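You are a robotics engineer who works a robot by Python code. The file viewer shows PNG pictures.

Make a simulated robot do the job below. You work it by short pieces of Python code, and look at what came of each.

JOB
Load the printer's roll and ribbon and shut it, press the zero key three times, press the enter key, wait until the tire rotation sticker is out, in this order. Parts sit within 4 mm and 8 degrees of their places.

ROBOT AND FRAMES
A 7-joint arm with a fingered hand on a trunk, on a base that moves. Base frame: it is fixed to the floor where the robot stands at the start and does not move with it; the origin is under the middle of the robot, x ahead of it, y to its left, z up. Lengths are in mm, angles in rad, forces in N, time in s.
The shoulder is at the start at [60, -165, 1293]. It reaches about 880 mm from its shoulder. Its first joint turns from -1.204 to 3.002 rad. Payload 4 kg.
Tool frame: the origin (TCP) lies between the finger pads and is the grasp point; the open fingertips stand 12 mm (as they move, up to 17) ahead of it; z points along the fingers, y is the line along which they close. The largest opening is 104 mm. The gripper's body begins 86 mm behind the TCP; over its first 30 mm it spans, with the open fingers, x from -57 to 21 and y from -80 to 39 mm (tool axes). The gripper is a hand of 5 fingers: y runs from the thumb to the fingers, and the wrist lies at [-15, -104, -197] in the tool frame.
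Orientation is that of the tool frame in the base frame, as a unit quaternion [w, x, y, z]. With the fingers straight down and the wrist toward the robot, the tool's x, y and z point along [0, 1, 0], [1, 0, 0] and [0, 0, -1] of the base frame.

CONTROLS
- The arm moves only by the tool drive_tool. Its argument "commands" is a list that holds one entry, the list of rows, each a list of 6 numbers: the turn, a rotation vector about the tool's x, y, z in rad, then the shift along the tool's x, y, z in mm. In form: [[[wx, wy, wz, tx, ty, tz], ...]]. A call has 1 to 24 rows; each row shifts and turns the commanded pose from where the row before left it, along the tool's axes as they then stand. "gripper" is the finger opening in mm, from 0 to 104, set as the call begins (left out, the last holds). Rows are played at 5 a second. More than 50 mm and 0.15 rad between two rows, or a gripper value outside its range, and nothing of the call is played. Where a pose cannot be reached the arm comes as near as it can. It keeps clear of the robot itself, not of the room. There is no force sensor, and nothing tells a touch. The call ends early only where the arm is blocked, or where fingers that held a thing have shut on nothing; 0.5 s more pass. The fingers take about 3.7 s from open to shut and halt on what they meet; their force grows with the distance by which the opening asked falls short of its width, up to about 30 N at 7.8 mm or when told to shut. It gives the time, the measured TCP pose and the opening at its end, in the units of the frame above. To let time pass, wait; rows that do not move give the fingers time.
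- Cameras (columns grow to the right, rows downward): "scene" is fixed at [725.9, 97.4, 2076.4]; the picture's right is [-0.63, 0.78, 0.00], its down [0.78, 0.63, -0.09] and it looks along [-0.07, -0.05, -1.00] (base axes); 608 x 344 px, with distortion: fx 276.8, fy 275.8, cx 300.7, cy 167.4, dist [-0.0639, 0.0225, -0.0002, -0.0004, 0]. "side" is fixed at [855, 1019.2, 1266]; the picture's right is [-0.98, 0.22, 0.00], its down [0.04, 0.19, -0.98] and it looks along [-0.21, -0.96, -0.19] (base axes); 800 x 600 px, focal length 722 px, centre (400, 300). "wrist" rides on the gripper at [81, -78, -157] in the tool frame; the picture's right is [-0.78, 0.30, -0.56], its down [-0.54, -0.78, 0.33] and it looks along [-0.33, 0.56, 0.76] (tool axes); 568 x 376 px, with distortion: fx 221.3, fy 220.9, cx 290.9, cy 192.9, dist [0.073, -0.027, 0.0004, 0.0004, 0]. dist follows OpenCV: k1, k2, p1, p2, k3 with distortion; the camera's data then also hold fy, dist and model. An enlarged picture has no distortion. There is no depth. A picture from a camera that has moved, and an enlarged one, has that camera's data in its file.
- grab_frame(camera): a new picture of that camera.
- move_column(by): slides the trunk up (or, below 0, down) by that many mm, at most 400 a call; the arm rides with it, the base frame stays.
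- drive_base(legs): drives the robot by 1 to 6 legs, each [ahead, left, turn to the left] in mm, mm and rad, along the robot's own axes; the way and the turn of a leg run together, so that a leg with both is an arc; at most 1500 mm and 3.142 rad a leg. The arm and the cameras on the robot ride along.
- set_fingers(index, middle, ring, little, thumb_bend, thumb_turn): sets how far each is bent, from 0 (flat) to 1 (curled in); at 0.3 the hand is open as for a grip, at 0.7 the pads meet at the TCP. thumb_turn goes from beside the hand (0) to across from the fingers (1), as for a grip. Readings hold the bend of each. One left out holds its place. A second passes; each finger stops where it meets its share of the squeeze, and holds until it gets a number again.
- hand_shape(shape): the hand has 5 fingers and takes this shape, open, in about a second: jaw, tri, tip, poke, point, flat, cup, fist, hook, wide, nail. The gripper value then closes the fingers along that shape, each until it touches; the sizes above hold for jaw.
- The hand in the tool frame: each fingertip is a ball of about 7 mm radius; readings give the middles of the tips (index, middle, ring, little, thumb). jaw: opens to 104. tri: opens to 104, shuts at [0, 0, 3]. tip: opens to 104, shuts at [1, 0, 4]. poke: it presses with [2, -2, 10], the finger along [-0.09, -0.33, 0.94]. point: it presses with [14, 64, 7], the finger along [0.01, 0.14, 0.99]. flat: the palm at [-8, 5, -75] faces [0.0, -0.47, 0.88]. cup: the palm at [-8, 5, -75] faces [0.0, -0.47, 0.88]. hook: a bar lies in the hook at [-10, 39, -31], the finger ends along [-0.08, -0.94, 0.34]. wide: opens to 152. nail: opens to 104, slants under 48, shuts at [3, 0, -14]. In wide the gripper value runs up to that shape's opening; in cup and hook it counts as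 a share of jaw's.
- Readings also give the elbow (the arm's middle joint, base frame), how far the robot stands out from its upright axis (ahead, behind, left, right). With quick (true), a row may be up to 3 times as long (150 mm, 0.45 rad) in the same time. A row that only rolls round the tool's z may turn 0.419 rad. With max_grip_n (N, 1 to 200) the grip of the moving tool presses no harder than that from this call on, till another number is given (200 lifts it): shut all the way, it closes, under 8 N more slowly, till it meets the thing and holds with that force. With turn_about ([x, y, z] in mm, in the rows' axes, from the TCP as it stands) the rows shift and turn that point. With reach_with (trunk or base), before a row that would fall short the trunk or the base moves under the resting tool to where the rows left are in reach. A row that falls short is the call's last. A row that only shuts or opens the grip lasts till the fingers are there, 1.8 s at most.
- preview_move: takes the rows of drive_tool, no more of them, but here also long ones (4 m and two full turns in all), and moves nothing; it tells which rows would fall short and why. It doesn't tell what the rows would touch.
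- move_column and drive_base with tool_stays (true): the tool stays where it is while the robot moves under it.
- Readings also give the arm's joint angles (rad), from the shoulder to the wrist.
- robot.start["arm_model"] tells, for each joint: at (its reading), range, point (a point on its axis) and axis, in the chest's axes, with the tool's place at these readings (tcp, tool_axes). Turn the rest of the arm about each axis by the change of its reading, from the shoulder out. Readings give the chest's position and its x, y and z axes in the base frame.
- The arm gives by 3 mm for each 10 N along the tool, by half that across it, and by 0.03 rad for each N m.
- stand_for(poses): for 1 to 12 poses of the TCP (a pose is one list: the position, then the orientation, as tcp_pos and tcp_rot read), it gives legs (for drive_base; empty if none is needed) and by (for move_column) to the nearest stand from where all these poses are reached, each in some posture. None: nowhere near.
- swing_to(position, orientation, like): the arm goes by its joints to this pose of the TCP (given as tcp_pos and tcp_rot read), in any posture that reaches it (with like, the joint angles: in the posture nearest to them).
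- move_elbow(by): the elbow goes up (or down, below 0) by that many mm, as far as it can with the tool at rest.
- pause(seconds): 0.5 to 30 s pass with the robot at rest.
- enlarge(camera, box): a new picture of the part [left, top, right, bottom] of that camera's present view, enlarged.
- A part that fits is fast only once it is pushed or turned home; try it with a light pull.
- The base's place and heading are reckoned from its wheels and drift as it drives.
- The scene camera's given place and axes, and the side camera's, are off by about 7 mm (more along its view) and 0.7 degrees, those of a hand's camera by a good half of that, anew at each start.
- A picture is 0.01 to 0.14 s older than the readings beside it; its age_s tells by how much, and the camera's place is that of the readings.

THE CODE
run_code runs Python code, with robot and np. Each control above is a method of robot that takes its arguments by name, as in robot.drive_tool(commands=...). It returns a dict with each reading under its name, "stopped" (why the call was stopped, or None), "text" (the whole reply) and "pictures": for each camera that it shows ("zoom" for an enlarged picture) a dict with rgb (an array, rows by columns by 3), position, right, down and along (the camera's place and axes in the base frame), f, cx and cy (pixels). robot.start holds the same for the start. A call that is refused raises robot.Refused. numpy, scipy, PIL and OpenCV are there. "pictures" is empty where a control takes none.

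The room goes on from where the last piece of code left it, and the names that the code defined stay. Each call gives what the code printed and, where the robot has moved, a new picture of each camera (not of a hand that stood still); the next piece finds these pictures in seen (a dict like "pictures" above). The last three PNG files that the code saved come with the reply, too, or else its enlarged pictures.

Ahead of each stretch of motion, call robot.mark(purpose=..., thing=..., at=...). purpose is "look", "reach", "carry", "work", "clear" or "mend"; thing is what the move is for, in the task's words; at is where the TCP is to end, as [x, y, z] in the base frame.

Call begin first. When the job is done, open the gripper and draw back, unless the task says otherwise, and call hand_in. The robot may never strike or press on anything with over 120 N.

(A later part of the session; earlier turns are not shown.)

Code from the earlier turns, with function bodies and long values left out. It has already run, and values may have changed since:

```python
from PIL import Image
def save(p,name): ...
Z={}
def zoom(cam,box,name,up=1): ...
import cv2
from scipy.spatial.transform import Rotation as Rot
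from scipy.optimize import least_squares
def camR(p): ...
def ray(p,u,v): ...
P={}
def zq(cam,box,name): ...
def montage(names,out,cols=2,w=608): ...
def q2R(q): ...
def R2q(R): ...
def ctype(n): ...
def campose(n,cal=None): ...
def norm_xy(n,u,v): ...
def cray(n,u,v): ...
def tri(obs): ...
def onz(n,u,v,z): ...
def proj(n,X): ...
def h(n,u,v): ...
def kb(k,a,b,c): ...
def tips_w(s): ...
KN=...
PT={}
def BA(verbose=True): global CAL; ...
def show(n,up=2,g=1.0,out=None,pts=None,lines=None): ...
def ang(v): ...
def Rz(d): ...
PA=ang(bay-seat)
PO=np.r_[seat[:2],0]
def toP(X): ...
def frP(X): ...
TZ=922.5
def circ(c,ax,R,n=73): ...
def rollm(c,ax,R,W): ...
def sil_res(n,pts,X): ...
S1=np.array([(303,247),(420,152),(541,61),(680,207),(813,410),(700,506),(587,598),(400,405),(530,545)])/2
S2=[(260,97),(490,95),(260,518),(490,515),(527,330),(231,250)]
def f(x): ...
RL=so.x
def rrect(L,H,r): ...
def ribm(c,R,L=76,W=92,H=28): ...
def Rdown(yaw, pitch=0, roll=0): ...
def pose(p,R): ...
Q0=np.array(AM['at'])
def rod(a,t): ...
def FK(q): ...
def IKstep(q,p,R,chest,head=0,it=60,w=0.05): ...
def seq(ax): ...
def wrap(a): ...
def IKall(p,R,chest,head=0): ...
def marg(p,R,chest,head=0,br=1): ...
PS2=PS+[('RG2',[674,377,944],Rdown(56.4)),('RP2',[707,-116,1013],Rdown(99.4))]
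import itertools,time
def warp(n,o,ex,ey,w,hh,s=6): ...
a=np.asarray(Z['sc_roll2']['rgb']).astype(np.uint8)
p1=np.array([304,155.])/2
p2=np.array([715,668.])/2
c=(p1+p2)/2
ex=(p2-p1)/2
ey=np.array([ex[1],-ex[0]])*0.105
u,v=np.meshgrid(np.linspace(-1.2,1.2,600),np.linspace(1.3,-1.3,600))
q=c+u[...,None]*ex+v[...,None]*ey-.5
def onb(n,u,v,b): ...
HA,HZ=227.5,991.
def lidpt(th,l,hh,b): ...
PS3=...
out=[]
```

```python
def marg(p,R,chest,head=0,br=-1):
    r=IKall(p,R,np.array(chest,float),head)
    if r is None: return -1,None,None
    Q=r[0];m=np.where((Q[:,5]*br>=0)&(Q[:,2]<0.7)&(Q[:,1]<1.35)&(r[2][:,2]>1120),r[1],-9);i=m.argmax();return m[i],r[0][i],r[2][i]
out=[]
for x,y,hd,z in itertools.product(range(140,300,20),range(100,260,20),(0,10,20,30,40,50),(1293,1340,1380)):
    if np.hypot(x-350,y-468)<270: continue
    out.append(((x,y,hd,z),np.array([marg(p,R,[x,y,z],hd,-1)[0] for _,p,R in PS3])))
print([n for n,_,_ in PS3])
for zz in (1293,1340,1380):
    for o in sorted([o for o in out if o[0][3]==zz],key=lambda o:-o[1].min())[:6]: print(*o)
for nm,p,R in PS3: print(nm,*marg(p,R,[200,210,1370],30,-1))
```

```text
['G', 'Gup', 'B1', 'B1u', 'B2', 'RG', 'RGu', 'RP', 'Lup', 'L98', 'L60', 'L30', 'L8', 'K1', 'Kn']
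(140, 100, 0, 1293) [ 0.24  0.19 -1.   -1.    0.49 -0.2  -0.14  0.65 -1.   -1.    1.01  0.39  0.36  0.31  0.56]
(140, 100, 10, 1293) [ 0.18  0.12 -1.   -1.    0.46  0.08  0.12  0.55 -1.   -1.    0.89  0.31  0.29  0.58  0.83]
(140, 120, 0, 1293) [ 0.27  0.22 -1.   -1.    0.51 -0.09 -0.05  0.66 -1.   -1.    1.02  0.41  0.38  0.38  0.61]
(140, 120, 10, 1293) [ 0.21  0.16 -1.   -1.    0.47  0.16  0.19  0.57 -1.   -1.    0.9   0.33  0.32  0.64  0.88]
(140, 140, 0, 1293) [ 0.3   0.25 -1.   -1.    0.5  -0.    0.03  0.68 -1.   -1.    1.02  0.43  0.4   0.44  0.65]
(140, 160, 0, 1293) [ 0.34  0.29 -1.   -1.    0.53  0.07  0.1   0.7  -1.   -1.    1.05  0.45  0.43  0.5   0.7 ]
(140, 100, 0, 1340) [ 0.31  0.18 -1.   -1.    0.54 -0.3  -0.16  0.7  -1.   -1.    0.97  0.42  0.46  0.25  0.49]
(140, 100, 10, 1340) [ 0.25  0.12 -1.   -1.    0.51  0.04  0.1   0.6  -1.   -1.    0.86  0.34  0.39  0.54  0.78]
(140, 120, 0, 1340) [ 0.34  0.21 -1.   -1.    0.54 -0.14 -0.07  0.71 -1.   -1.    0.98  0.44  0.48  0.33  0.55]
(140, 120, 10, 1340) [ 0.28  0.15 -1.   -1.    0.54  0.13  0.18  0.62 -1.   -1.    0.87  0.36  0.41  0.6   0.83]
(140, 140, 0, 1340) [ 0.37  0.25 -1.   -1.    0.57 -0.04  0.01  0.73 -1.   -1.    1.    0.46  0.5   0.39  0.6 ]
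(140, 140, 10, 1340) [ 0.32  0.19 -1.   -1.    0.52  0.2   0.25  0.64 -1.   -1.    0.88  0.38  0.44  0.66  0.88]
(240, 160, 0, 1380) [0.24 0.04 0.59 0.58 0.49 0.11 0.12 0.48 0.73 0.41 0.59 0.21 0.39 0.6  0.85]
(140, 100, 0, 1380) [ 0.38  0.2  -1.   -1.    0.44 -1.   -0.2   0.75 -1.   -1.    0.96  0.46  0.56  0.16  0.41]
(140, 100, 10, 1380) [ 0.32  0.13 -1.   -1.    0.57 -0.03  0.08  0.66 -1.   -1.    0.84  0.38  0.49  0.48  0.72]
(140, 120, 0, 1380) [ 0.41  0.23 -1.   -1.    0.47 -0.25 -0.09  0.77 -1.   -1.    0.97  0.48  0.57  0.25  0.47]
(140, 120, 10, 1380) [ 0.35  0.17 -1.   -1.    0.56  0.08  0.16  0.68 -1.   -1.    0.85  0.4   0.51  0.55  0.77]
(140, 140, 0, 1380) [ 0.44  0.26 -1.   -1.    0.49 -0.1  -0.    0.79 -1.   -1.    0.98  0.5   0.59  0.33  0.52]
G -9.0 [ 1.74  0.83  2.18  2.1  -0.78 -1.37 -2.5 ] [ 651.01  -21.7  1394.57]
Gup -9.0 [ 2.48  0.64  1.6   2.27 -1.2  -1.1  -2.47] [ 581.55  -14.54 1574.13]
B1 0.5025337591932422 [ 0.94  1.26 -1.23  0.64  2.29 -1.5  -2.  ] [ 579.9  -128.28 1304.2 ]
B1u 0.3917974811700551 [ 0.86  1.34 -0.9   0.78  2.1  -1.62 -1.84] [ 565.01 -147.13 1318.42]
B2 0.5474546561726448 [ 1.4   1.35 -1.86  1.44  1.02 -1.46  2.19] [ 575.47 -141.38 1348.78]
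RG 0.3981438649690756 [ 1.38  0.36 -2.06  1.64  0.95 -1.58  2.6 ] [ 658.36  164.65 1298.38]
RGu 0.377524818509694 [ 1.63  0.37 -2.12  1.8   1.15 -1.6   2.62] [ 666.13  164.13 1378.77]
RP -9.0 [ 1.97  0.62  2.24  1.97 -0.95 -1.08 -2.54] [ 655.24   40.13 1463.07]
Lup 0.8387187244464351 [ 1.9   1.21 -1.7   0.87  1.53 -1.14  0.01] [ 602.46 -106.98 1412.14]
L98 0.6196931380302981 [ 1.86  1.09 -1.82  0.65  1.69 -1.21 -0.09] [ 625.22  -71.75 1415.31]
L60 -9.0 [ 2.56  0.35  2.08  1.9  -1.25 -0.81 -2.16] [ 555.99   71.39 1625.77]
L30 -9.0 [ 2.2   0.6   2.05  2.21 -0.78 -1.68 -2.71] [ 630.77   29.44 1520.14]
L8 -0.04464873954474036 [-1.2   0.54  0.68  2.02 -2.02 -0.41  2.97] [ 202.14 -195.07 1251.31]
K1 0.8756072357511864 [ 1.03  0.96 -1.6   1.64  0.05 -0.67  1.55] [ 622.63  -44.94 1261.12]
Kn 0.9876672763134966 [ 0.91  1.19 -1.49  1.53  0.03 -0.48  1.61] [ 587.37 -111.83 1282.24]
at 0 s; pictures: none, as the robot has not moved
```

```python
def marg(p,R,chest,head=0,br=-1):
    r=IKall(p,R,np.array(chest,float),head)
    if r is None: return -1,None,None
    Q=r[0];m=np.where((Q[:,5]*br>=0)&(Q[:,2]<0.7)&(Q[:,0]>-0.3)&(r[2][:,2]>1100),np.minimum(r[1],1.7-Q[:,1]),-9);i=m.argmax();return m[i],r[0][i],r[2][i]
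out=[]
for x,y,hd,z in itertools.product(range(160,320,20),range(40,240,20),(-5,0,5,10,15,20,30),(1260,1293,1340,1380)):
    out.append(((x,y,hd,z),np.array([marg(p,R,[x,y,z],hd,-1)[0] for _,p,R in PS3[2:]])))
print([n for n,_,_ in PS3[2:]])
for zz in (1260,1293,1340,1380):
    for o in sorted([o for o in out if o[0][3]==zz],key=lambda o:-o[1].min())[:5]: print(*o)
print('B1,RG,RP only')
for zz in (1293,1340):
    for o in sorted([o for o in out if o[0][3]==zz],key=lambda o:-o[1][:6].min())[:5]: print(*o)
```

```text
['B1', 'B1u', 'B2', 'RG', 'RGu', 'RP', 'Lup', 'L98', 'L60', 'L30', 'L8', 'K1', 'Kn']
(260, 140, 0, 1260) [0.59 0.51 0.4  0.06 0.05 0.25 0.63 0.34 0.59 0.04 0.04 0.63 0.91]
(280, 180, -5, 1260) [0.54 0.49 0.4  0.07 0.06 0.28 0.65 0.38 0.6  0.08 0.01 0.66 0.85]
(280, 160, -5, 1260) [0.57 0.52 0.42 0.02 0.01 0.25 0.67 0.42 0.58 0.04 0.05 0.6  0.87]
(240, 100, 5, 1260) [0.6  0.56 0.39 0.03 0.03 0.23 0.59 0.19 0.59 0.01 0.   0.61 0.92]
(260, 160, 0, 1260) [ 0.57  0.49  0.39  0.11  0.1   0.27  0.61  0.3   0.6   0.07 -0.    0.69  0.89]
(260, 160, 0, 1293) [0.6  0.53 0.43 0.11 0.1  0.3  0.72 0.48 0.57 0.07 0.07 0.68 0.94]
(280, 180, -5, 1293) [0.57 0.52 0.42 0.07 0.06 0.31 0.75 0.53 0.56 0.09 0.08 0.65 0.9 ]
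(240, 140, 5, 1293) [0.6  0.53 0.42 0.15 0.14 0.3  0.68 0.4  0.57 0.07 0.05 0.71 0.98]
(220, 100, 10, 1293) [0.63 0.57 0.4  0.13 0.13 0.28 0.64 0.29 0.57 0.05 0.1  0.69 0.99]
(260, 140, 0, 1293) [0.63 0.55 0.4  0.06 0.05 0.27 0.74 0.5  0.55 0.04 0.1  0.62 0.91]
(240, 180, 0, 1340) [0.57 0.51 0.47 0.18 0.16 0.44 0.62 0.17 0.62 0.2  0.16 0.69 0.94]
(260, 220, -5, 1340) [0.5  0.47 0.5  0.18 0.17 0.49 0.62 0.17 0.65 0.25 0.15 0.71 0.95]
(260, 200, -5, 1340) [0.54 0.51 0.49 0.14 0.12 0.45 0.66 0.3  0.62 0.21 0.22 0.66 0.9 ]
(240, 160, 0, 1340) [0.59 0.54 0.48 0.12 0.11 0.41 0.65 0.27 0.6  0.17 0.23 0.63 0.89]
(280, 200, -5, 1340) [0.59 0.53 0.48 0.13 0.11 0.39 0.84 0.62 0.55 0.16 0.15 0.68 0.94]
(240, 200, 0, 1380) [0.5  0.51 0.54 0.22 0.2  0.54 0.67 0.29 0.63 0.28 0.25 0.71 0.94]
(260, 200, 0, 1380) [0.59 0.56 0.53 0.21 0.2  0.48 0.85 0.62 0.56 0.23 0.2  0.74 0.98]
(220, 160, 5, 1380) [0.58 0.55 0.53 0.19 0.2  0.5  0.66 0.25 0.62 0.24 0.27 0.69 0.93]
(240, 180, 5, 1380) [0.59 0.56 0.5  0.24 0.24 0.47 0.82 0.57 0.56 0.22 0.19 0.77 1.01]
(240, 160, 5, 1380) [0.62 0.59 0.52 0.2  0.19 0.44 0.84 0.6  0.54 0.18 0.22 0.71 0.97]
B1,RG,RP only
(160, 140, 20, 1293) [ 0.46  0.42  0.44  0.41  0.42  0.46 -1.   -1.    0.57 -0.19 -0.11  0.98  1.  ]
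(180, 180, 15, 1293) [ 0.43  0.39  0.45  0.41  0.41  0.48 -1.   -1.    0.59 -0.19 -0.12  0.99  1.01]
(200, 200, 10, 1293) [ 0.44  0.37  0.46  0.37  0.37  0.48 -1.   -1.    0.59 -0.14 -0.09  0.95  1.02]
(160, 120, 20, 1293) [ 0.5   0.45  0.41  0.37  0.37  0.44 -1.   -1.    0.55 -0.14 -0.07  0.93  1.05]
(180, 160, 15, 1293) [ 0.48  0.42  0.44  0.36  0.37  0.45 -1.   -1.    0.56 -0.15 -0.08  0.94  1.05]
(160, 140, 20, 1340) [ 0.4   0.45  0.51  0.41  0.41  0.51 -1.   -1.    0.61 -0.15  0.01  0.94  1.04]
(220, 220, 10, 1340) [ 0.48  0.45  0.51  0.39  0.4   0.51  0.6  -1.    0.62 -0.19 -0.03  0.95  1.03]
(160, 120, 20, 1340) [ 0.5   0.48  0.48  0.37  0.37  0.49  0.17 -1.    0.63 -0.1   0.05  0.89  1.05]
(180, 160, 15, 1340) [ 0.47  0.46  0.48  0.36  0.37  0.5   0.33 -1.    0.65 -0.11  0.03  0.9   1.05]
(180, 120, 20, 1340) [ 0.59  0.53  0.45  0.36  0.37  0.42  0.58 -1.    0.59 -0.15  0.03  0.91  1.04]
at 0 s; pictures: none, as the robot has not moved
```

```python
ch0=np.array(robot.start['chest position']);p0=np.array(robot.start['tcp_pos'])
pre=np.array([555,-180,1105.]);Rg=Rdown(-11)
m,qg,el=marg(pre,Rg,ch0);print(m,qg,el)
for t in np.linspace(0,1,11):
    p,R,pts,_=FK(Q0+(qg-Q0)*t);p=p+ch0;d=(pre-p0)/np.linalg.norm(pre-p0)
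    print(p.round(),round(np.linalg.norm(np.cross(p-p0,d))),(pts[3]+ch0).round(),(pts[5]+ch0).round())
def mkrows(p0,R0,poses):
    rows=[]
    for p,R in poses:
        rows.append([float(v) for v in np.r_[Rot.from_matrix(R0.T@R).as_rotvec(),R0.T@(np.array(p)-p0)]]);p0,R0=np.array(p,float),R
    return rows
def lin(p0,R0,p1,R1,n,ease=True):
    rv=Rot.from_matrix(R0.T@R1).as_rotvec();t=np.arange(1,n+1)/n
    if ease: t=0.4*t+0.6*(3*t*t-2*t**3)
    return [(np.array(p0)+(np.array(p1)-p0)*s,R0@Rot.from_rotvec(rv*s).as_matrix()) for s in t]
R0=q2R(robot.start['tcp_rot'])
r=robot.preview_move(commands=[mkrows(p0,R0,lin(p0,R0,pre,Rg,16))]);print(r['text'])
```

```text
0.5127014959763234 [ 1.97  0.93 -2.03  2.    1.08 -1.17  1.4 ] [ 263.31 -427.08 1368.9 ]
[ 246.  190. 1294.] 2 [ 301. -102. 1525.] [ 142.  174. 1491.]
[ 219.  203. 1275.] 32 [ 313. -137. 1518.] [ 189.  157. 1492.]
[ 201.  226. 1288.] 31 [ 323. -173. 1509.] [ 236.  135. 1489.]
[ 213.  252. 1324.] 12 [ 329. -209. 1497.] [ 280.  107. 1481.]
[ 266.  267. 1367.] 80 [ 331. -245. 1482.] [ 322.   75. 1469.]
[ 354.  256. 1396.] 158 [ 330. -280. 1466.] [ 359.   39. 1451.]
[ 457.  211. 1393.] 219 [ 324. -313. 1448.] [ 391.   -0. 1429.]
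[ 549.  131. 1352.] 239 [ 315. -345. 1429.] [ 417.  -42. 1403.]
[ 604.   28. 1280.] 206 [ 301. -375. 1409.] [ 436.  -86. 1373.]
[ 607.  -81. 1191.] 121 [ 284. -403. 1389.] [ 447. -131. 1339.]
[ 555. -181. 1106.] 1 [ 263. -427. 1369.] [ 450. -176. 1303.]
every row is in reach
fingertips at the last pose, as now bent (base frame): [[612.0, -185.0, 1102.0], [610.0, -202.0, 1101.0], [607.0, -219.0, 1105.0], [602.0, -233.0, 1124.0], [496.0, -169.0, 1103.0]]
at 0 s; pictures: scene, wrist, side
```

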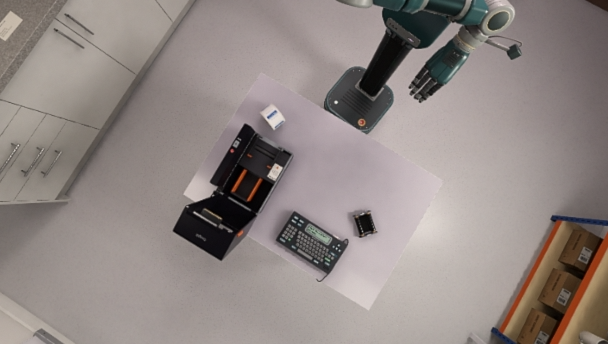

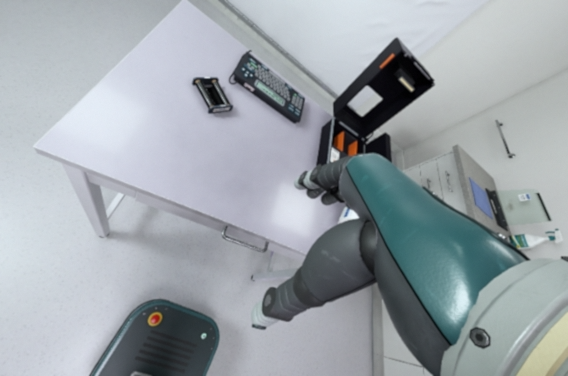

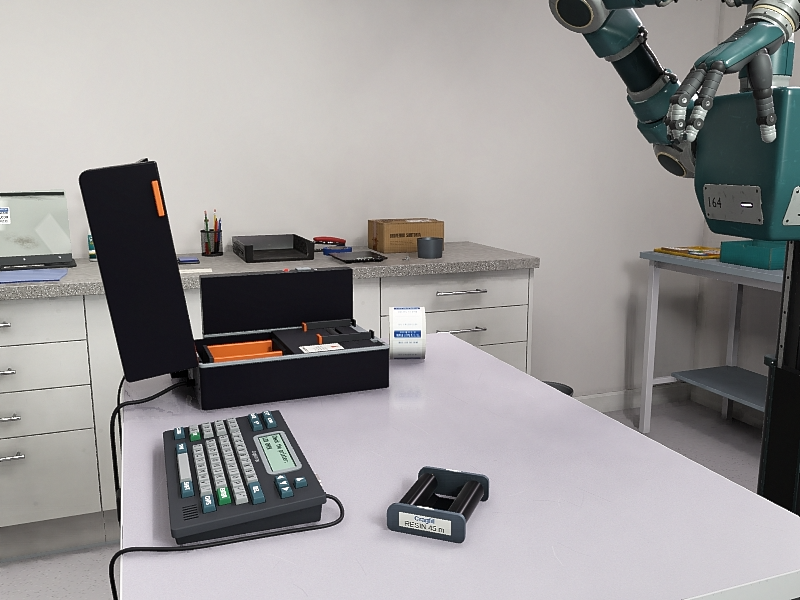

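```python
pre=np.array([520,-174,1135.])
m,qg,el=marg(pre,Rg,ch0);print(m,qg,el)
S=robot.start
def upd(r,pr=True):
    global S
    S=r
    if pr: print({k:r.get(k) for k in ['stopped','time','tcp_pos','tcp_rot','finger_gap','fingertips','joint angles','elbow','chest position','robot x, y, heading']})
    return r
robot.mark(purpose='reach',thing='roll',at=[575,-187,995])
try:
    r=upd(robot.swing_to(position=pre.tolist(),orientation=R2q(Rg),like=qg.tolist()));print(r['text'])
    CP,CR=pre.copy(),Rg.copy()
except robot.Refused as e: print('refused',e)
```

```text
0.39129281993733445 [ 2.09  0.97 -2.05  2.12  1.14 -1.23  1.43] [ 244.56 -435.1  1386.72]
{'stopped': None, 'time': 5.0, 'tcp_pos': [518.8, -174.3, 1134.0], 'tcp_rot': [0.002, 0.772, 0.635, -0.001], 'finger_gap': 103.9, 'fingertips': [[6.4, 57.8, 2.4], [-10.9, 59.0, 3.8], [-27.6, 59.8, 0.6], [-42.9, 57.3, -18.8], [-0.4, -59.7, 1.7]], 'joint angles': [2.014, 0.981, -1.957, 2.135, 1.122, -1.295, 1.422], 'elbow': [247.6, -438.0, 1374.8], 'chest position': [2.7, -3.8, 1292.8], 'robot x, y, heading': [-3.9, 3.2, -0.004]}
time: 5.0
tcp_pos: [518.8, -174.3, 1134.0]
tcp_rot: [0.002, 0.772, 0.635, -0.001]
finger_gap: 103.9
shape: jaw
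bend: [0.3, 0.3, 0.3, 0.3, 0.3, 0.97]
fingertips: [[6.4, 57.8, 2.4], [-10.9, 59.0, 3.8], [-27.6, 59.8, 0.6], [-42.9, 57.3, -18.8], [-0.4, -59.7, 1.7]]
joint angles: [2.014, 0.981, -1.957, 2.135, 1.122, -1.295, 1.422]
elbow: [247.6, -438.0, 1374.8]
trunk travel left (down, up): [-788.0, 122.0]
robot x, y, heading: [-3.9, 3.2, -0.004]
stands out: [594.0, 240.0, 240.0, 513.0]
chest position: [2.7, -3.8, 1292.8]
chest axes: [[1.0, 0.0, -0.0022], [0.0, 1.0, 0.0028], [0.0022, -0.0028, 1.0]]
at 5 s; pictures: scene, wrist, side
```

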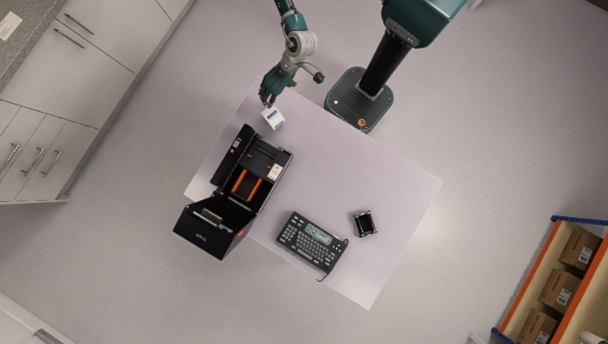

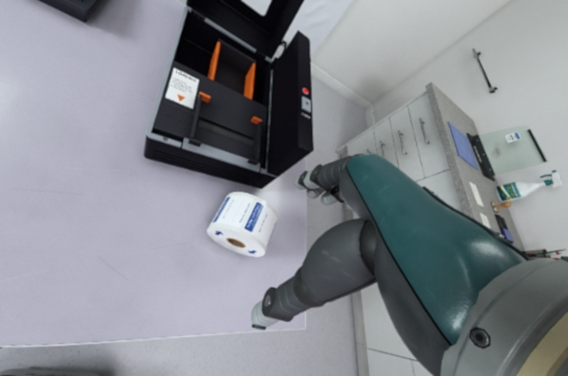

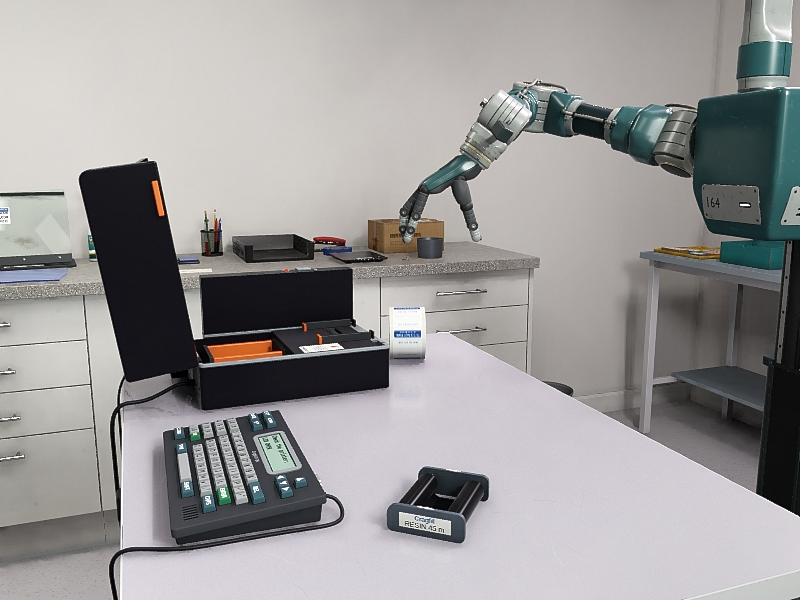

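```python
S1r=S
zq('wrist',[190,185,300,262],'wr1_roll');show('wr1_roll',2,lines=rollm(RL[:3],Rz(RL[3])[:,0],RL[4],RL[5]))
zq('wrist',[135,30,325,180],'wr1_pr');show('wr1_pr',2,0.6,pts=[PT[k] for k in ['lab1','lab2','lab3','lab4','st1','st2','st3','st4','dot','led','g1r','g2r','g1f','g2f']])
zq('side',[385,165,495,250],'sd1_hand');show('sd1_hand',1,pts=tips_w(S))
```

```text
at 5 s; pictures: wr1_roll.png, wr1_pr.png, sd1_hand.png
```

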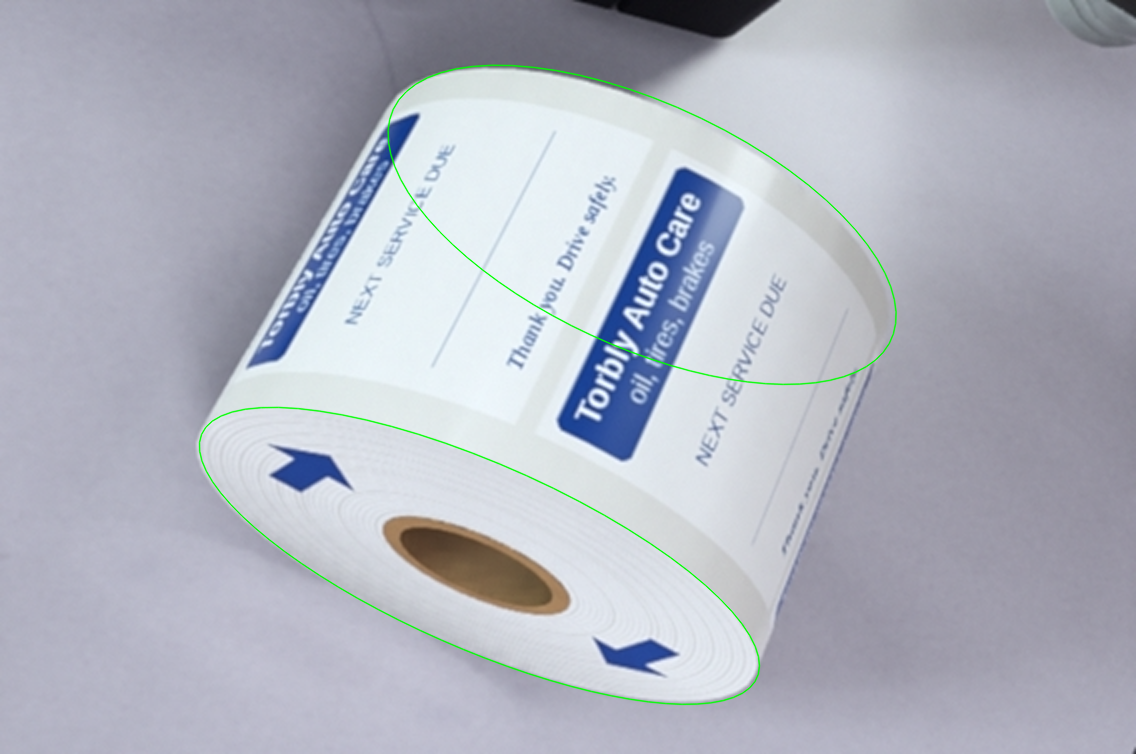

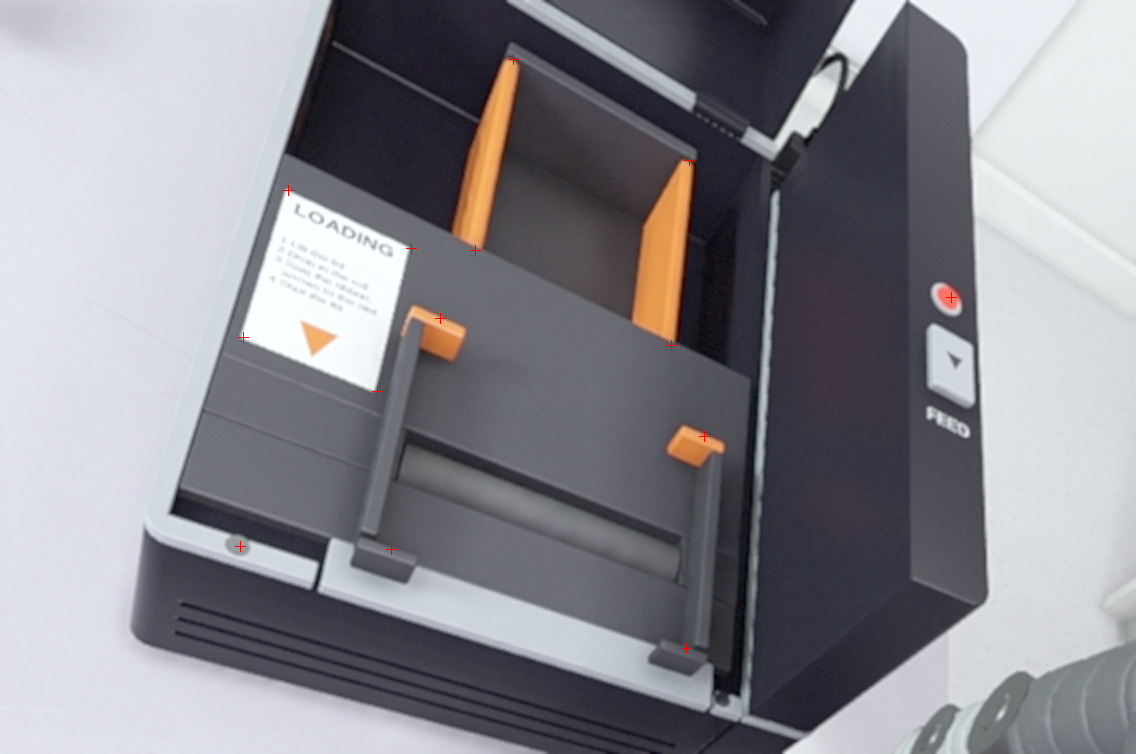

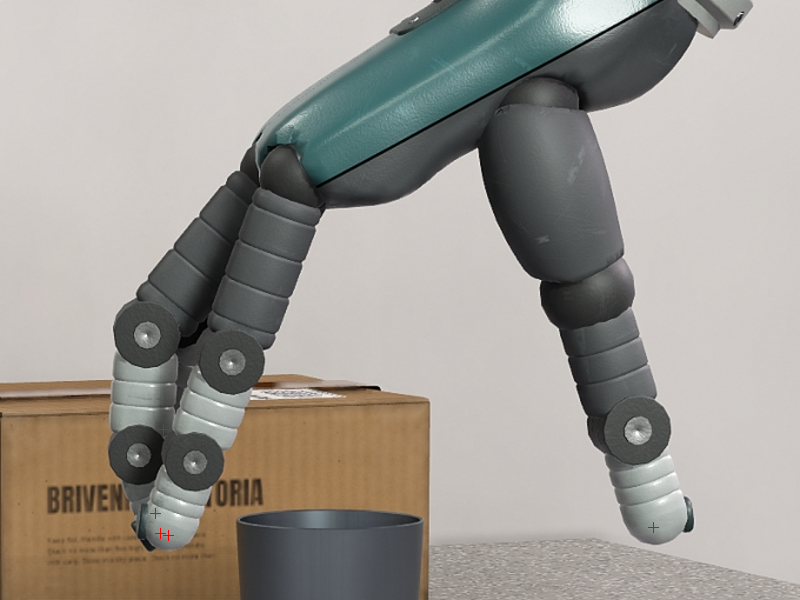

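```python
zq('scene',[250,28,335,112],'sc1_hand');show('sc1_hand',2,0.8,pts=np.vstack([tips_w(S),campose('wr1_pr')[0]]))
zq('side',[420,70,560,190],'sd1_cam');show('sd1_cam',1,pts=[campose('wr1_pr')[0]])
zq('wrist',[150,55,275,150],'wr1_seat');show('wr1_seat',2,0.6)
```

```text
at 5 s; pictures: sc1_hand.png, sd1_cam.png, wr1_seat.png
```

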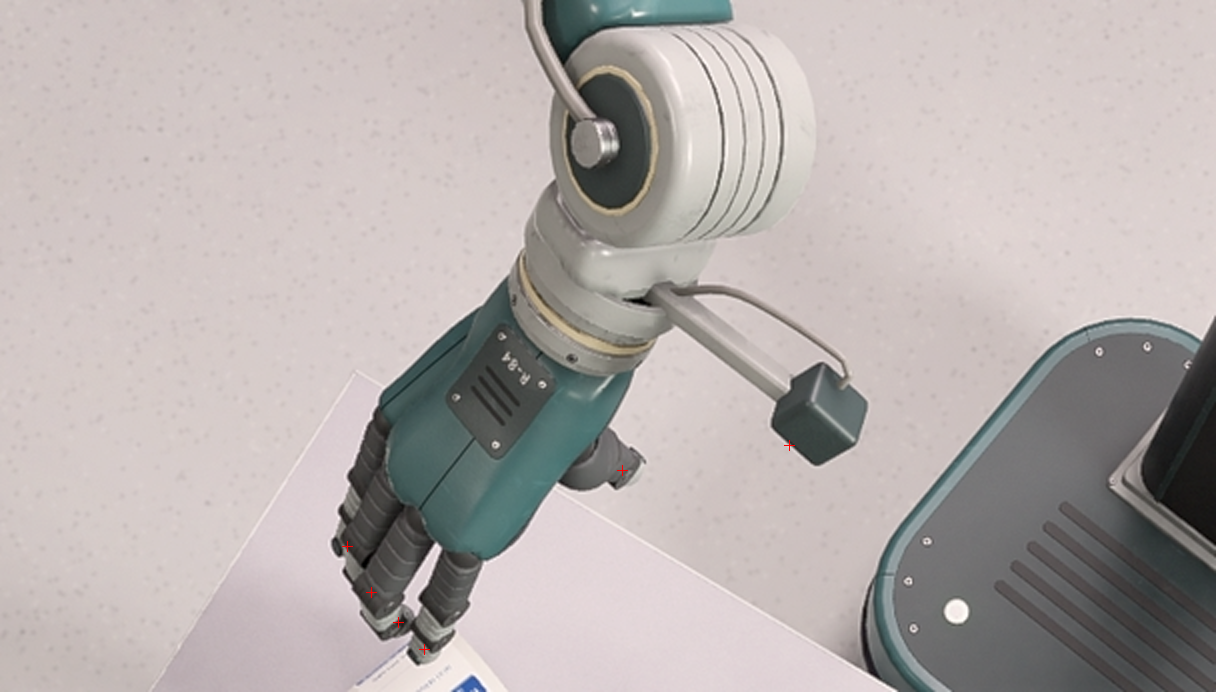

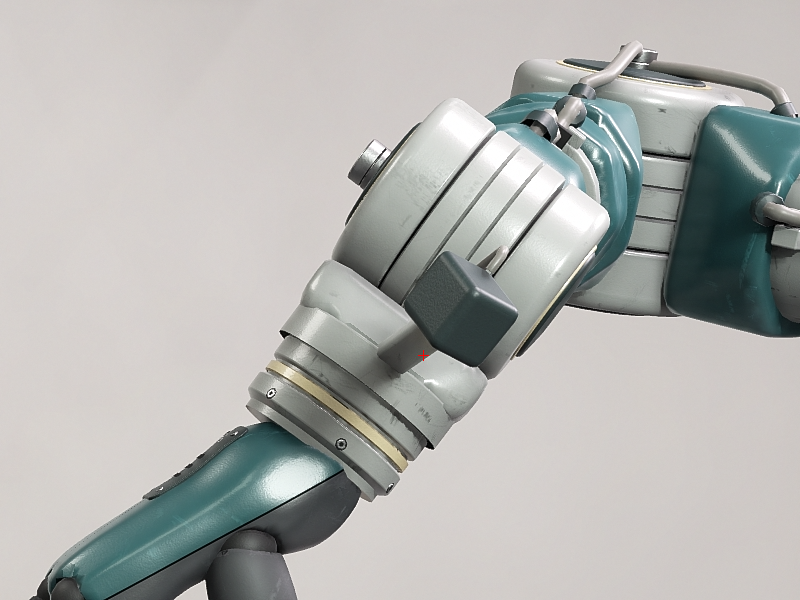

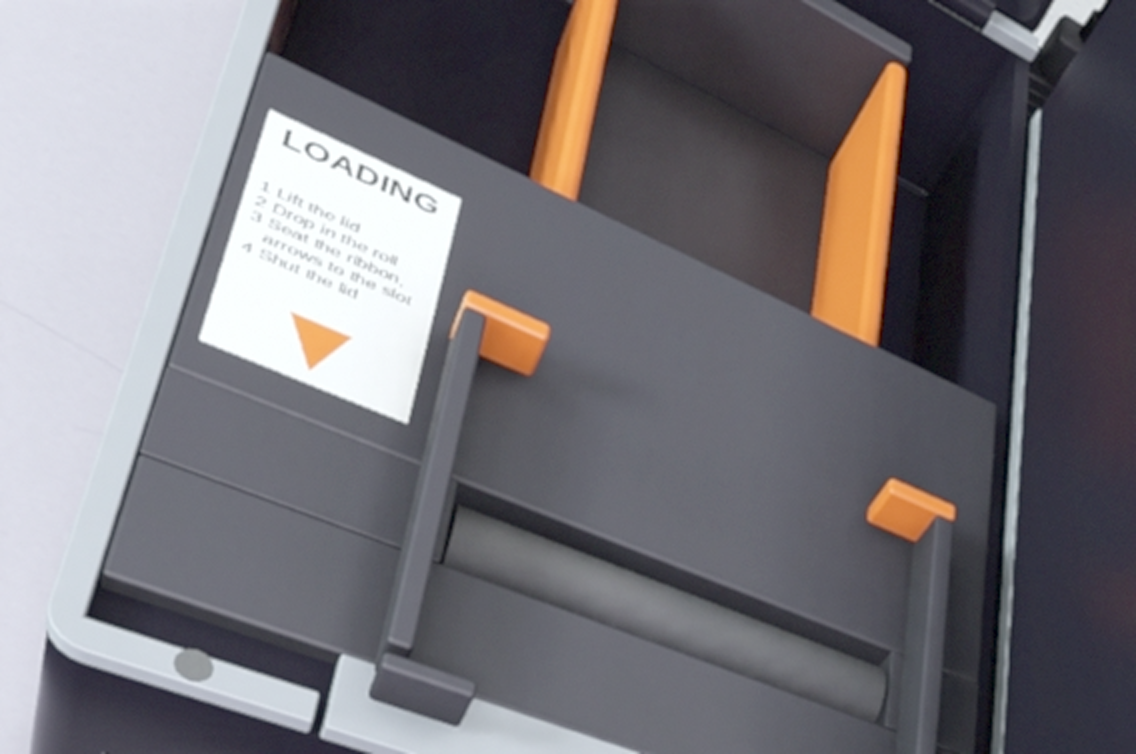

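```python
for k,p in {'lab1':(409,424),'lab2':(198,340),'lab3':(270,109),'lab4':(461,198),'st2':(508,307),'st1':(922,493),'st4':(428,672),'dot':(194,664),'g1r':(897,65)}.items(): P[k].append(h('wr1_seat',*p))
for k,p in {'led':(947,298),'st3':(682,651),'g2r':(512,59),'hg1':(694,98)}.items(): P[k].append(h('wr1_pr',*p))
del P['tw']
P['rl1']=[h('sc_roll',705,325),('sd_roll',476,170),h('wr1_roll',432,367)]
P['rl2']=[h('sc_roll',546,454),('sd_roll',281,170),h('wr1_roll',555,131)]
def w2t(s,X): return (np.array(X)-s['tcp_pos'])@q2R(s['tcp_rot'])
def t2w(s,X): return np.array(X)@q2R(s['tcp_rot']).T+s['tcp_pos']
for k,p in {'pinD':(194,461),'pinP':(232,363),'pinT':(636,430)}.items():
    print(k,w2t(robot.start,PT[k]));KN.append(('sd1_hand',*p,t2w(S,w2t(robot.start,PT[k])),1.0))
KN.append((*h('sc1_hand',425,649),tips_w(S)[0],0.8))
BA()
S3=np.array([(197,450),(290,268),(385,105),(500,68),(700,118),(892,315),(830,470),(758,675),(690,703),(500,660),(300,555)])/2
def f(x):
    X=np.vstack(rollm(x[:3],Rz(x[3])[:,0],x[4],x[5]))
    return np.r_[sil_res('sc_roll',S1,X),sil_res('sd_roll',S2,X),sil_res('wr1_roll',S3,X)]
def fit(f,x0,st):
    st=np.array(st,float);J=lambda x:np.array([(f(x+d)-f(x-d))/(2*d.sum()) for d in np.diag(st)]).T
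    return least_squares(f,x0,jac=J,loss='soft_l1')
so=fit(f,RL,[.1]*6);print(so.x,so.fun);RL=so.x
def setP():
    global PA,PO,TZ,DZ
    seat=np.mean([PT['st%d'%i] for i in (1,2,3,4)],0);bay=np.mean([PT[k] for k in ('g1r','g2r','g1f','g2f')],0)
    PA=ang(bay-seat);PO=np.r_[seat[:2],0];TZ=PT['t1'][2];DZ=PT['lab1'][2];print('printer',PO,PA,TZ,DZ,toP(bay))
setP()
```

```text
pinD [ 14.42  51.78 -12.54]
pinP [ 16.67  43.03 -36.42]
pinT [ 10.01 -54.42 -18.99]
lab1 [714.98 -56.97 989.36] [0.51 0.55 0.69] [0.2, 0.1, 0.1]
lab2 [708.9  -21.17 989.4 ] [0.51 0.55 0.68] [0.1, 0.1, 0.2, 0.2]
lab3 [768.23 -11.11 989.38] [0.55 0.58 0.69] [0.3, 0.2, 0.4, 0.1]
lab4 [774.11 -46.81 989.48] [0.55 0.57 0.7 ] [0.3, 0.2, 0.6, 0.2]
ribA1 [642.27 345.73 949.12] [0.71 0.65 0.69] [0.3, 0.2, 0.1]
ribA2 [690.86 418.94 949.13] [0.79 0.71 0.71] [0.5, 0.3, 0.3]
ribT1 [655.84 336.47 949.02] [0.71 0.65 0.7 ] [0.2, 0.2, 0.1]
ribT2 [704.17 409.81 949.02] [0.78 0.7  0.71] [0.2, 0.2, 0.1]
kup [806.48 344.01 956.25] [0.77 0.78 0.82] [0.5, 0.2, 0.1]
kleft [824.07 332.5  955.25] [0.77 0.78 0.83] [0.0, 0.1, 0.2]
kdown [821.77 346.07 955.16] [0.78 0.79 0.83] [0.3, 0.1, 0.4]
kright [820.89 359.8  955.09] [0.79 0.79 0.83] [0.2, 0.0, 0.2]
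n0 [915.76 164.6  949.8 ] [0.73 0.82 0.89] [0.1, 0.1, 0.5]
r0 [853.27 320.35 952.85] [0.78 0.81 0.85] [0.3, 0.2, 0.6]
ok [913.98 179.84 949.62] [0.74 0.83 0.89] [0.7, 0.1, 0.5]
enter [878.97 345.92 950.61] [0.8  0.82 0.87] [0.4, 0.1, 0.2]
n1 [873.31 144.86 952.43] [0.7  0.8  0.86] [0.7, 0.2, 0.3]
t1 [ 448.01 -368.99  920.38] [0.57 0.99 0.79] [0.4, 0.3]
t2 [323.85 528.22 920.44] [0.83 0.71 0.81] [0.1, 0.1]
t3 [935.5  612.73 920.47] [1.18 1.   0.82] [0.4, 0.3]
t4 [1061.91 -283.22  920.43] [0.97 0.97 0.82] [0.0]
head1 [ 967.86 -103.   1212.08] [0.9  0.8  0.97] [0.1, 0.1]
head2 [ 956.66  -41.43 1212.52] [0.89 0.8  0.96] [0.4, 0.4]
pinD [ 300.96  203.93 1305.89] [0.49 0.49 0.52] [0.0, 0.0]
pinP [ 292.28  206.11 1329.8 ] [0.5  0.49 0.52] [0.1, 0.1]
pinT [ 194.82  199.35 1312.74] [0.44 0.52 0.59] [0.1, 0.0]
st1 [ 756.92 -152.32 1001.47] [0.55 0.59 0.77] [0.1, 0.3, 0.4]
st2 [ 742.03  -63.7  1001.75] [0.54 0.58 0.74] [0.2, 0.4, 0.5]
st3 [ 672.19 -166.72 1001.17] [0.5  0.61 0.76] [0.2, 0.2, 0.7]
st4 [ 657.33  -78.26 1001.35] [0.48 0.54 0.71] [0.3, 0.1, 0.2]
dot [645.41 -45.17 989.71] [0.49 0.54 0.7 ] [0.3, 0.1, 0.1]
led [ 780.62 -192.53 1084.52] [0.59 0.61 0.75] [0.1, 0.1, 0.2]
g1r [ 909.74 -118.1   980.21] [0.66 0.65 0.84] [0.3, 0.4, 0.4, 0.4]
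g2r [897.8  -45.84 980.03] [0.64 0.67 0.82] [0.3, 0.1, 0.4, 0.3]
g1f [ 810.94 -135.76  979.8 ] [0.6  0.79 0.86] [0.5, 0.3]
g2f [798.84 -63.2  980.04] [0.58 0.73 0.82] [0.2, 0.1]
hg1 [ 934.79 -110.96  988.51] [0.82 0.69 1.  ] [0.1, 0.4, 0.4]
hg2 [917.93 -12.93 988.48] [0.98 0.79 1.15] [0.4, 0.2]
rl1 [ 559.86 -159.82 1002.46] [0.43 0.54 0.71] [0.1, 0.0, 0.1]
rl2 [ 600.69 -167.53 1002.79] [0.44 0.54 0.72] [0.1, 0.0, 0.0]
cost 37.27140737157311
[[-0.04 -0.64 -0.54  0.11  4.19  4.82]
 [ 0.26 -0.14  0.06 -0.29  4.17 11.11]
 [-0.16 -0.17 -0.34 -1.04 -2.29  0.73]]
sd_hand [ 0.02 -0.04 -0.47]
sd_hand [ 0.21 -0.12  0.63]
sc_hand [-2.04 -0.66  1.02]
sc_hand [-0.1  -0.2   0.05]
wr_idx [0.55 0.1  0.39]
wr_idx [0.78 0.51 0.35]
wr_idx [0.58 0.37 0.3 ]
sd1_hand [-0.4   0.26 -1.72]
sd1_hand [-0.34  0.17 -1.22]
sd1_hand [-0.77  0.44 -2.04]
sc1_hand [-0.16 -0.81  0.26]
[ 574.99 -191.25  966.25  -10.97   46.14   61.67] [ 0.07 -0.25 -1.34 -1.29 -0.68 -0.14 -0.26 -4.43  0.84  1.22  0.77 -0.09  0.92  0.29  0.7   0.94 -1.27 -1.49  0.75 -1.94 -1.23  1.51 -2.7  -1.46
  0.63  3.02]
printer [ 707.12 -115.25    0.  ] 9.459230220875794 920.3785043136668 989.3604219821277 [149.25  -0.   980.02]
at 5 s; pictures: none, as the robot has not moved
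```

```python
from scipy.spatial.transform import Slerp
def bez(C,n=60):
    from scipy.special import comb
    C=np.array(C,float);k=len(C)-1;t=np.linspace(0,1,n)[:,None]
    return sum(comb(k,i)*t**i*(1-t)**(k-i)*C[i] for i in range(k+1))
def along(path,R0,R1,n,r0=0.,r1=1.,e=0.7):
    path=np.array(path);s=np.r_[0,np.cumsum(np.linalg.norm(np.diff(path,axis=0),axis=1))];s/=s[-1]
    t=np.arange(1,n+1)/n;t=(1-e)*t+e*(3*t*t-2*t**3);rv=Rot.from_matrix(R0.T@R1).as_rotvec()
    return [(np.array([np.interp(u,s,path[:,i]) for i in range(3)]),R0@Rot.from_rotvec(rv*np.clip((u-r0)/(r1-r0),0,1)).as_matrix()) for u in t]
def prev(poses):
    rows=mkrows(CP,CR,poses);a=np.array(rows)
    print('max step',np.linalg.norm(a[:,3:],axis=1).max().round(1),np.linalg.norm(a[:,:3],axis=1).max().round(3))
    t=robot.preview_move(commands=[rows])['text'];print(t);return 'every row is in reach' in t
def go(poses,**kw):
    global CP,CR
    r=upd(robot.drive_tool(commands=[mkrows(CP,CR,poses)],**kw))
    CP,CR=np.array(poses[-1][0],float),poses[-1][1]
    print('err',np.array(r['tcp_pos'])-CP,np.degrees(Rot.from_matrix(q2R(r['tcp_rot'])@CR.T).as_rotvec()))
    return r
Rg=Rdown(-10.9);pg=RL[:3]+4*Rg[:,0]+[0,0,27.5]
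path=np.vstack([bez([CP,CP+[38,-9,-20],pg+[0,0,100],pg+[0,0,45]]),pg])
ps=along(path,CR,Rg,11,0,0.6)
robot.mark(purpose='reach',thing='roll',at=pg.tolist())
if prev(ps): go(ps,gripper=88)
zq('wrist',[170,130,400,340],'wr2_g');show('wr2_g',2,lines=rollm(RL[:3],Rz(RL[3])[:,0],RL[4],RL[5]))
```

```text
max step 20.2 0.0
every row is in reach
fingertips at the last pose, as now bent (base frame): [[634.0, -192.0, 991.0], [632.0, -209.0, 990.0], [629.0, -226.0, 994.0], [624.0, -240.0, 1013.0], [518.0, -176.0, 992.0]]
{'stopped': None, 'time': 7.7, 'tcp_pos': [576.4, -186.8, 992.5], 'tcp_rot': [0.001, 0.772, 0.636, -0.001], 'finger_gap': 89.0, 'fingertips': [[6.1, 51.2, 4.1], [-10.5, 50.9, 4.1], [-27.7, 50.9, -0.2], [-42.9, 50.3, -14.9], [-0.5, -51.3, 3.4]], 'joint angles': [1.716, 0.873, -2.068, 1.89, 0.824, -1.037, 1.524], 'elbow': [291.6, -413.8, 1315.4], 'chest position': [3.2, -3.8, 1292.7], 'robot x, y, heading': [-3.9, 3.2, -0.004]}
err [ 0.65  0.53 -1.25] [-0.16  0.02 -0.13]
at 8 s; pictures: scene, wrist, side, wr2_g.png
```

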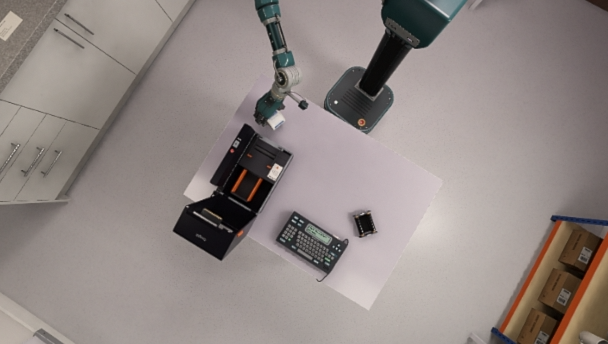

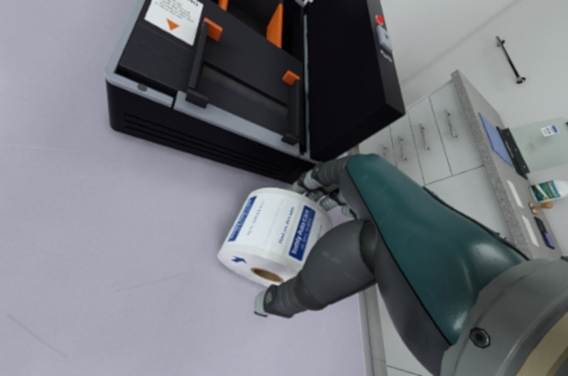

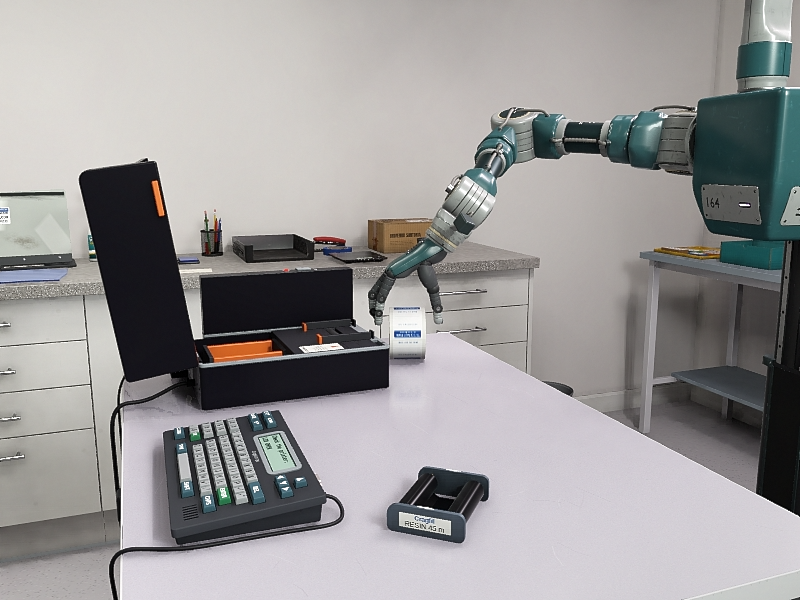

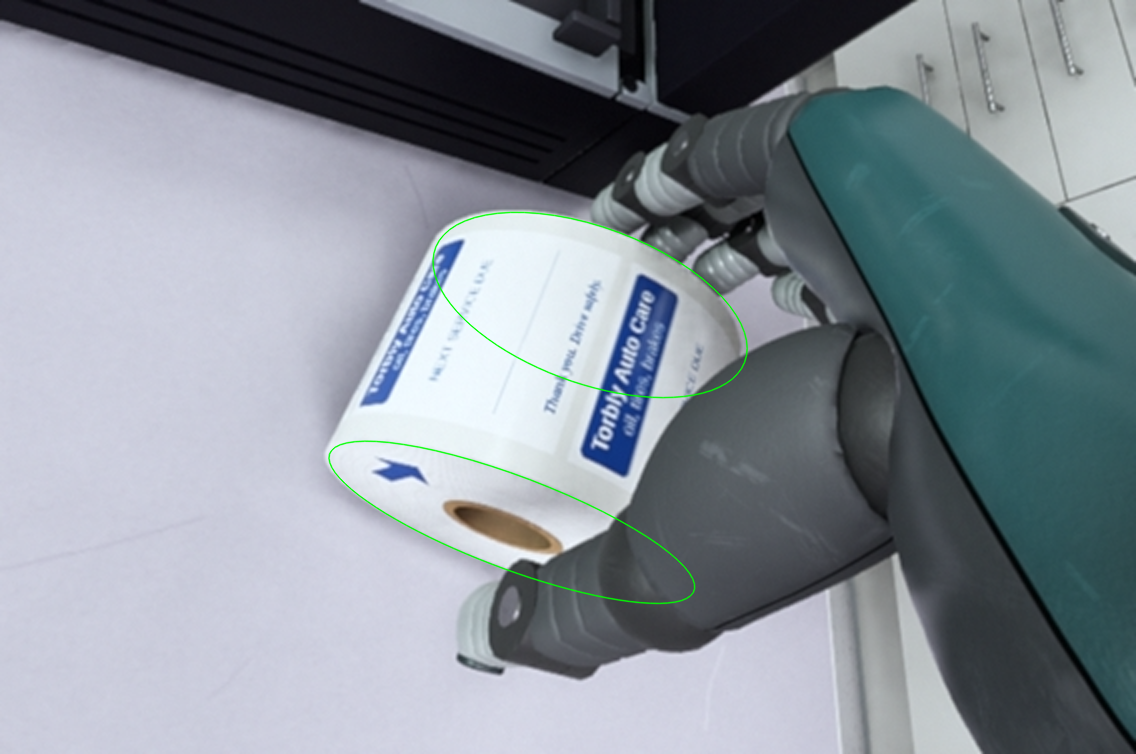

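```python
def hold(n): return [(CP.copy(),CR.copy())]*n
go(hold(1),gripper=45,max_grip_n=24)
zq('wrist',[170,130,400,340],'wr2_g2');show('wr2_g2',2,lines=rollm(RL[:3],Rz(RL[3])[:,0],RL[4],RL[5]))
zq('side',[345,260,475,370],'sd2_g');show('sd2_g',1,lines=rollm(RL[:3],Rz(RL[3])[:,0],RL[4],RL[5]),pts=tips_w(S))
```

```text
{'stopped': None, 'time': 9.0, 'tcp_pos': [574.9, -185.7, 993.2], 'tcp_rot': [0.001, 0.772, 0.636, 0.0], 'finger_gap': 54.5, 'fingertips': [[5.1, 35.1, 3.6], [-11.0, 34.9, 4.1], [-27.9, 35.0, 0.1], [-41.6, 33.4, -11.2], [1.0, -35.5, 2.6]], 'joint angles': [1.716, 0.874, -2.068, 1.892, 0.822, -1.037, 1.524], 'elbow': [291.7, -417.5, 1314.4], 'chest position': [3.2, -3.8, 1292.6], 'robot x, y, heading': [-3.9, 3.2, -0.004]}
err [-0.85  1.63 -0.55] [-0.09 -0.07 -0.13]
at 9 s; pictures: scene, wrist, side, wr2_g2.png, sd2_g.png
```

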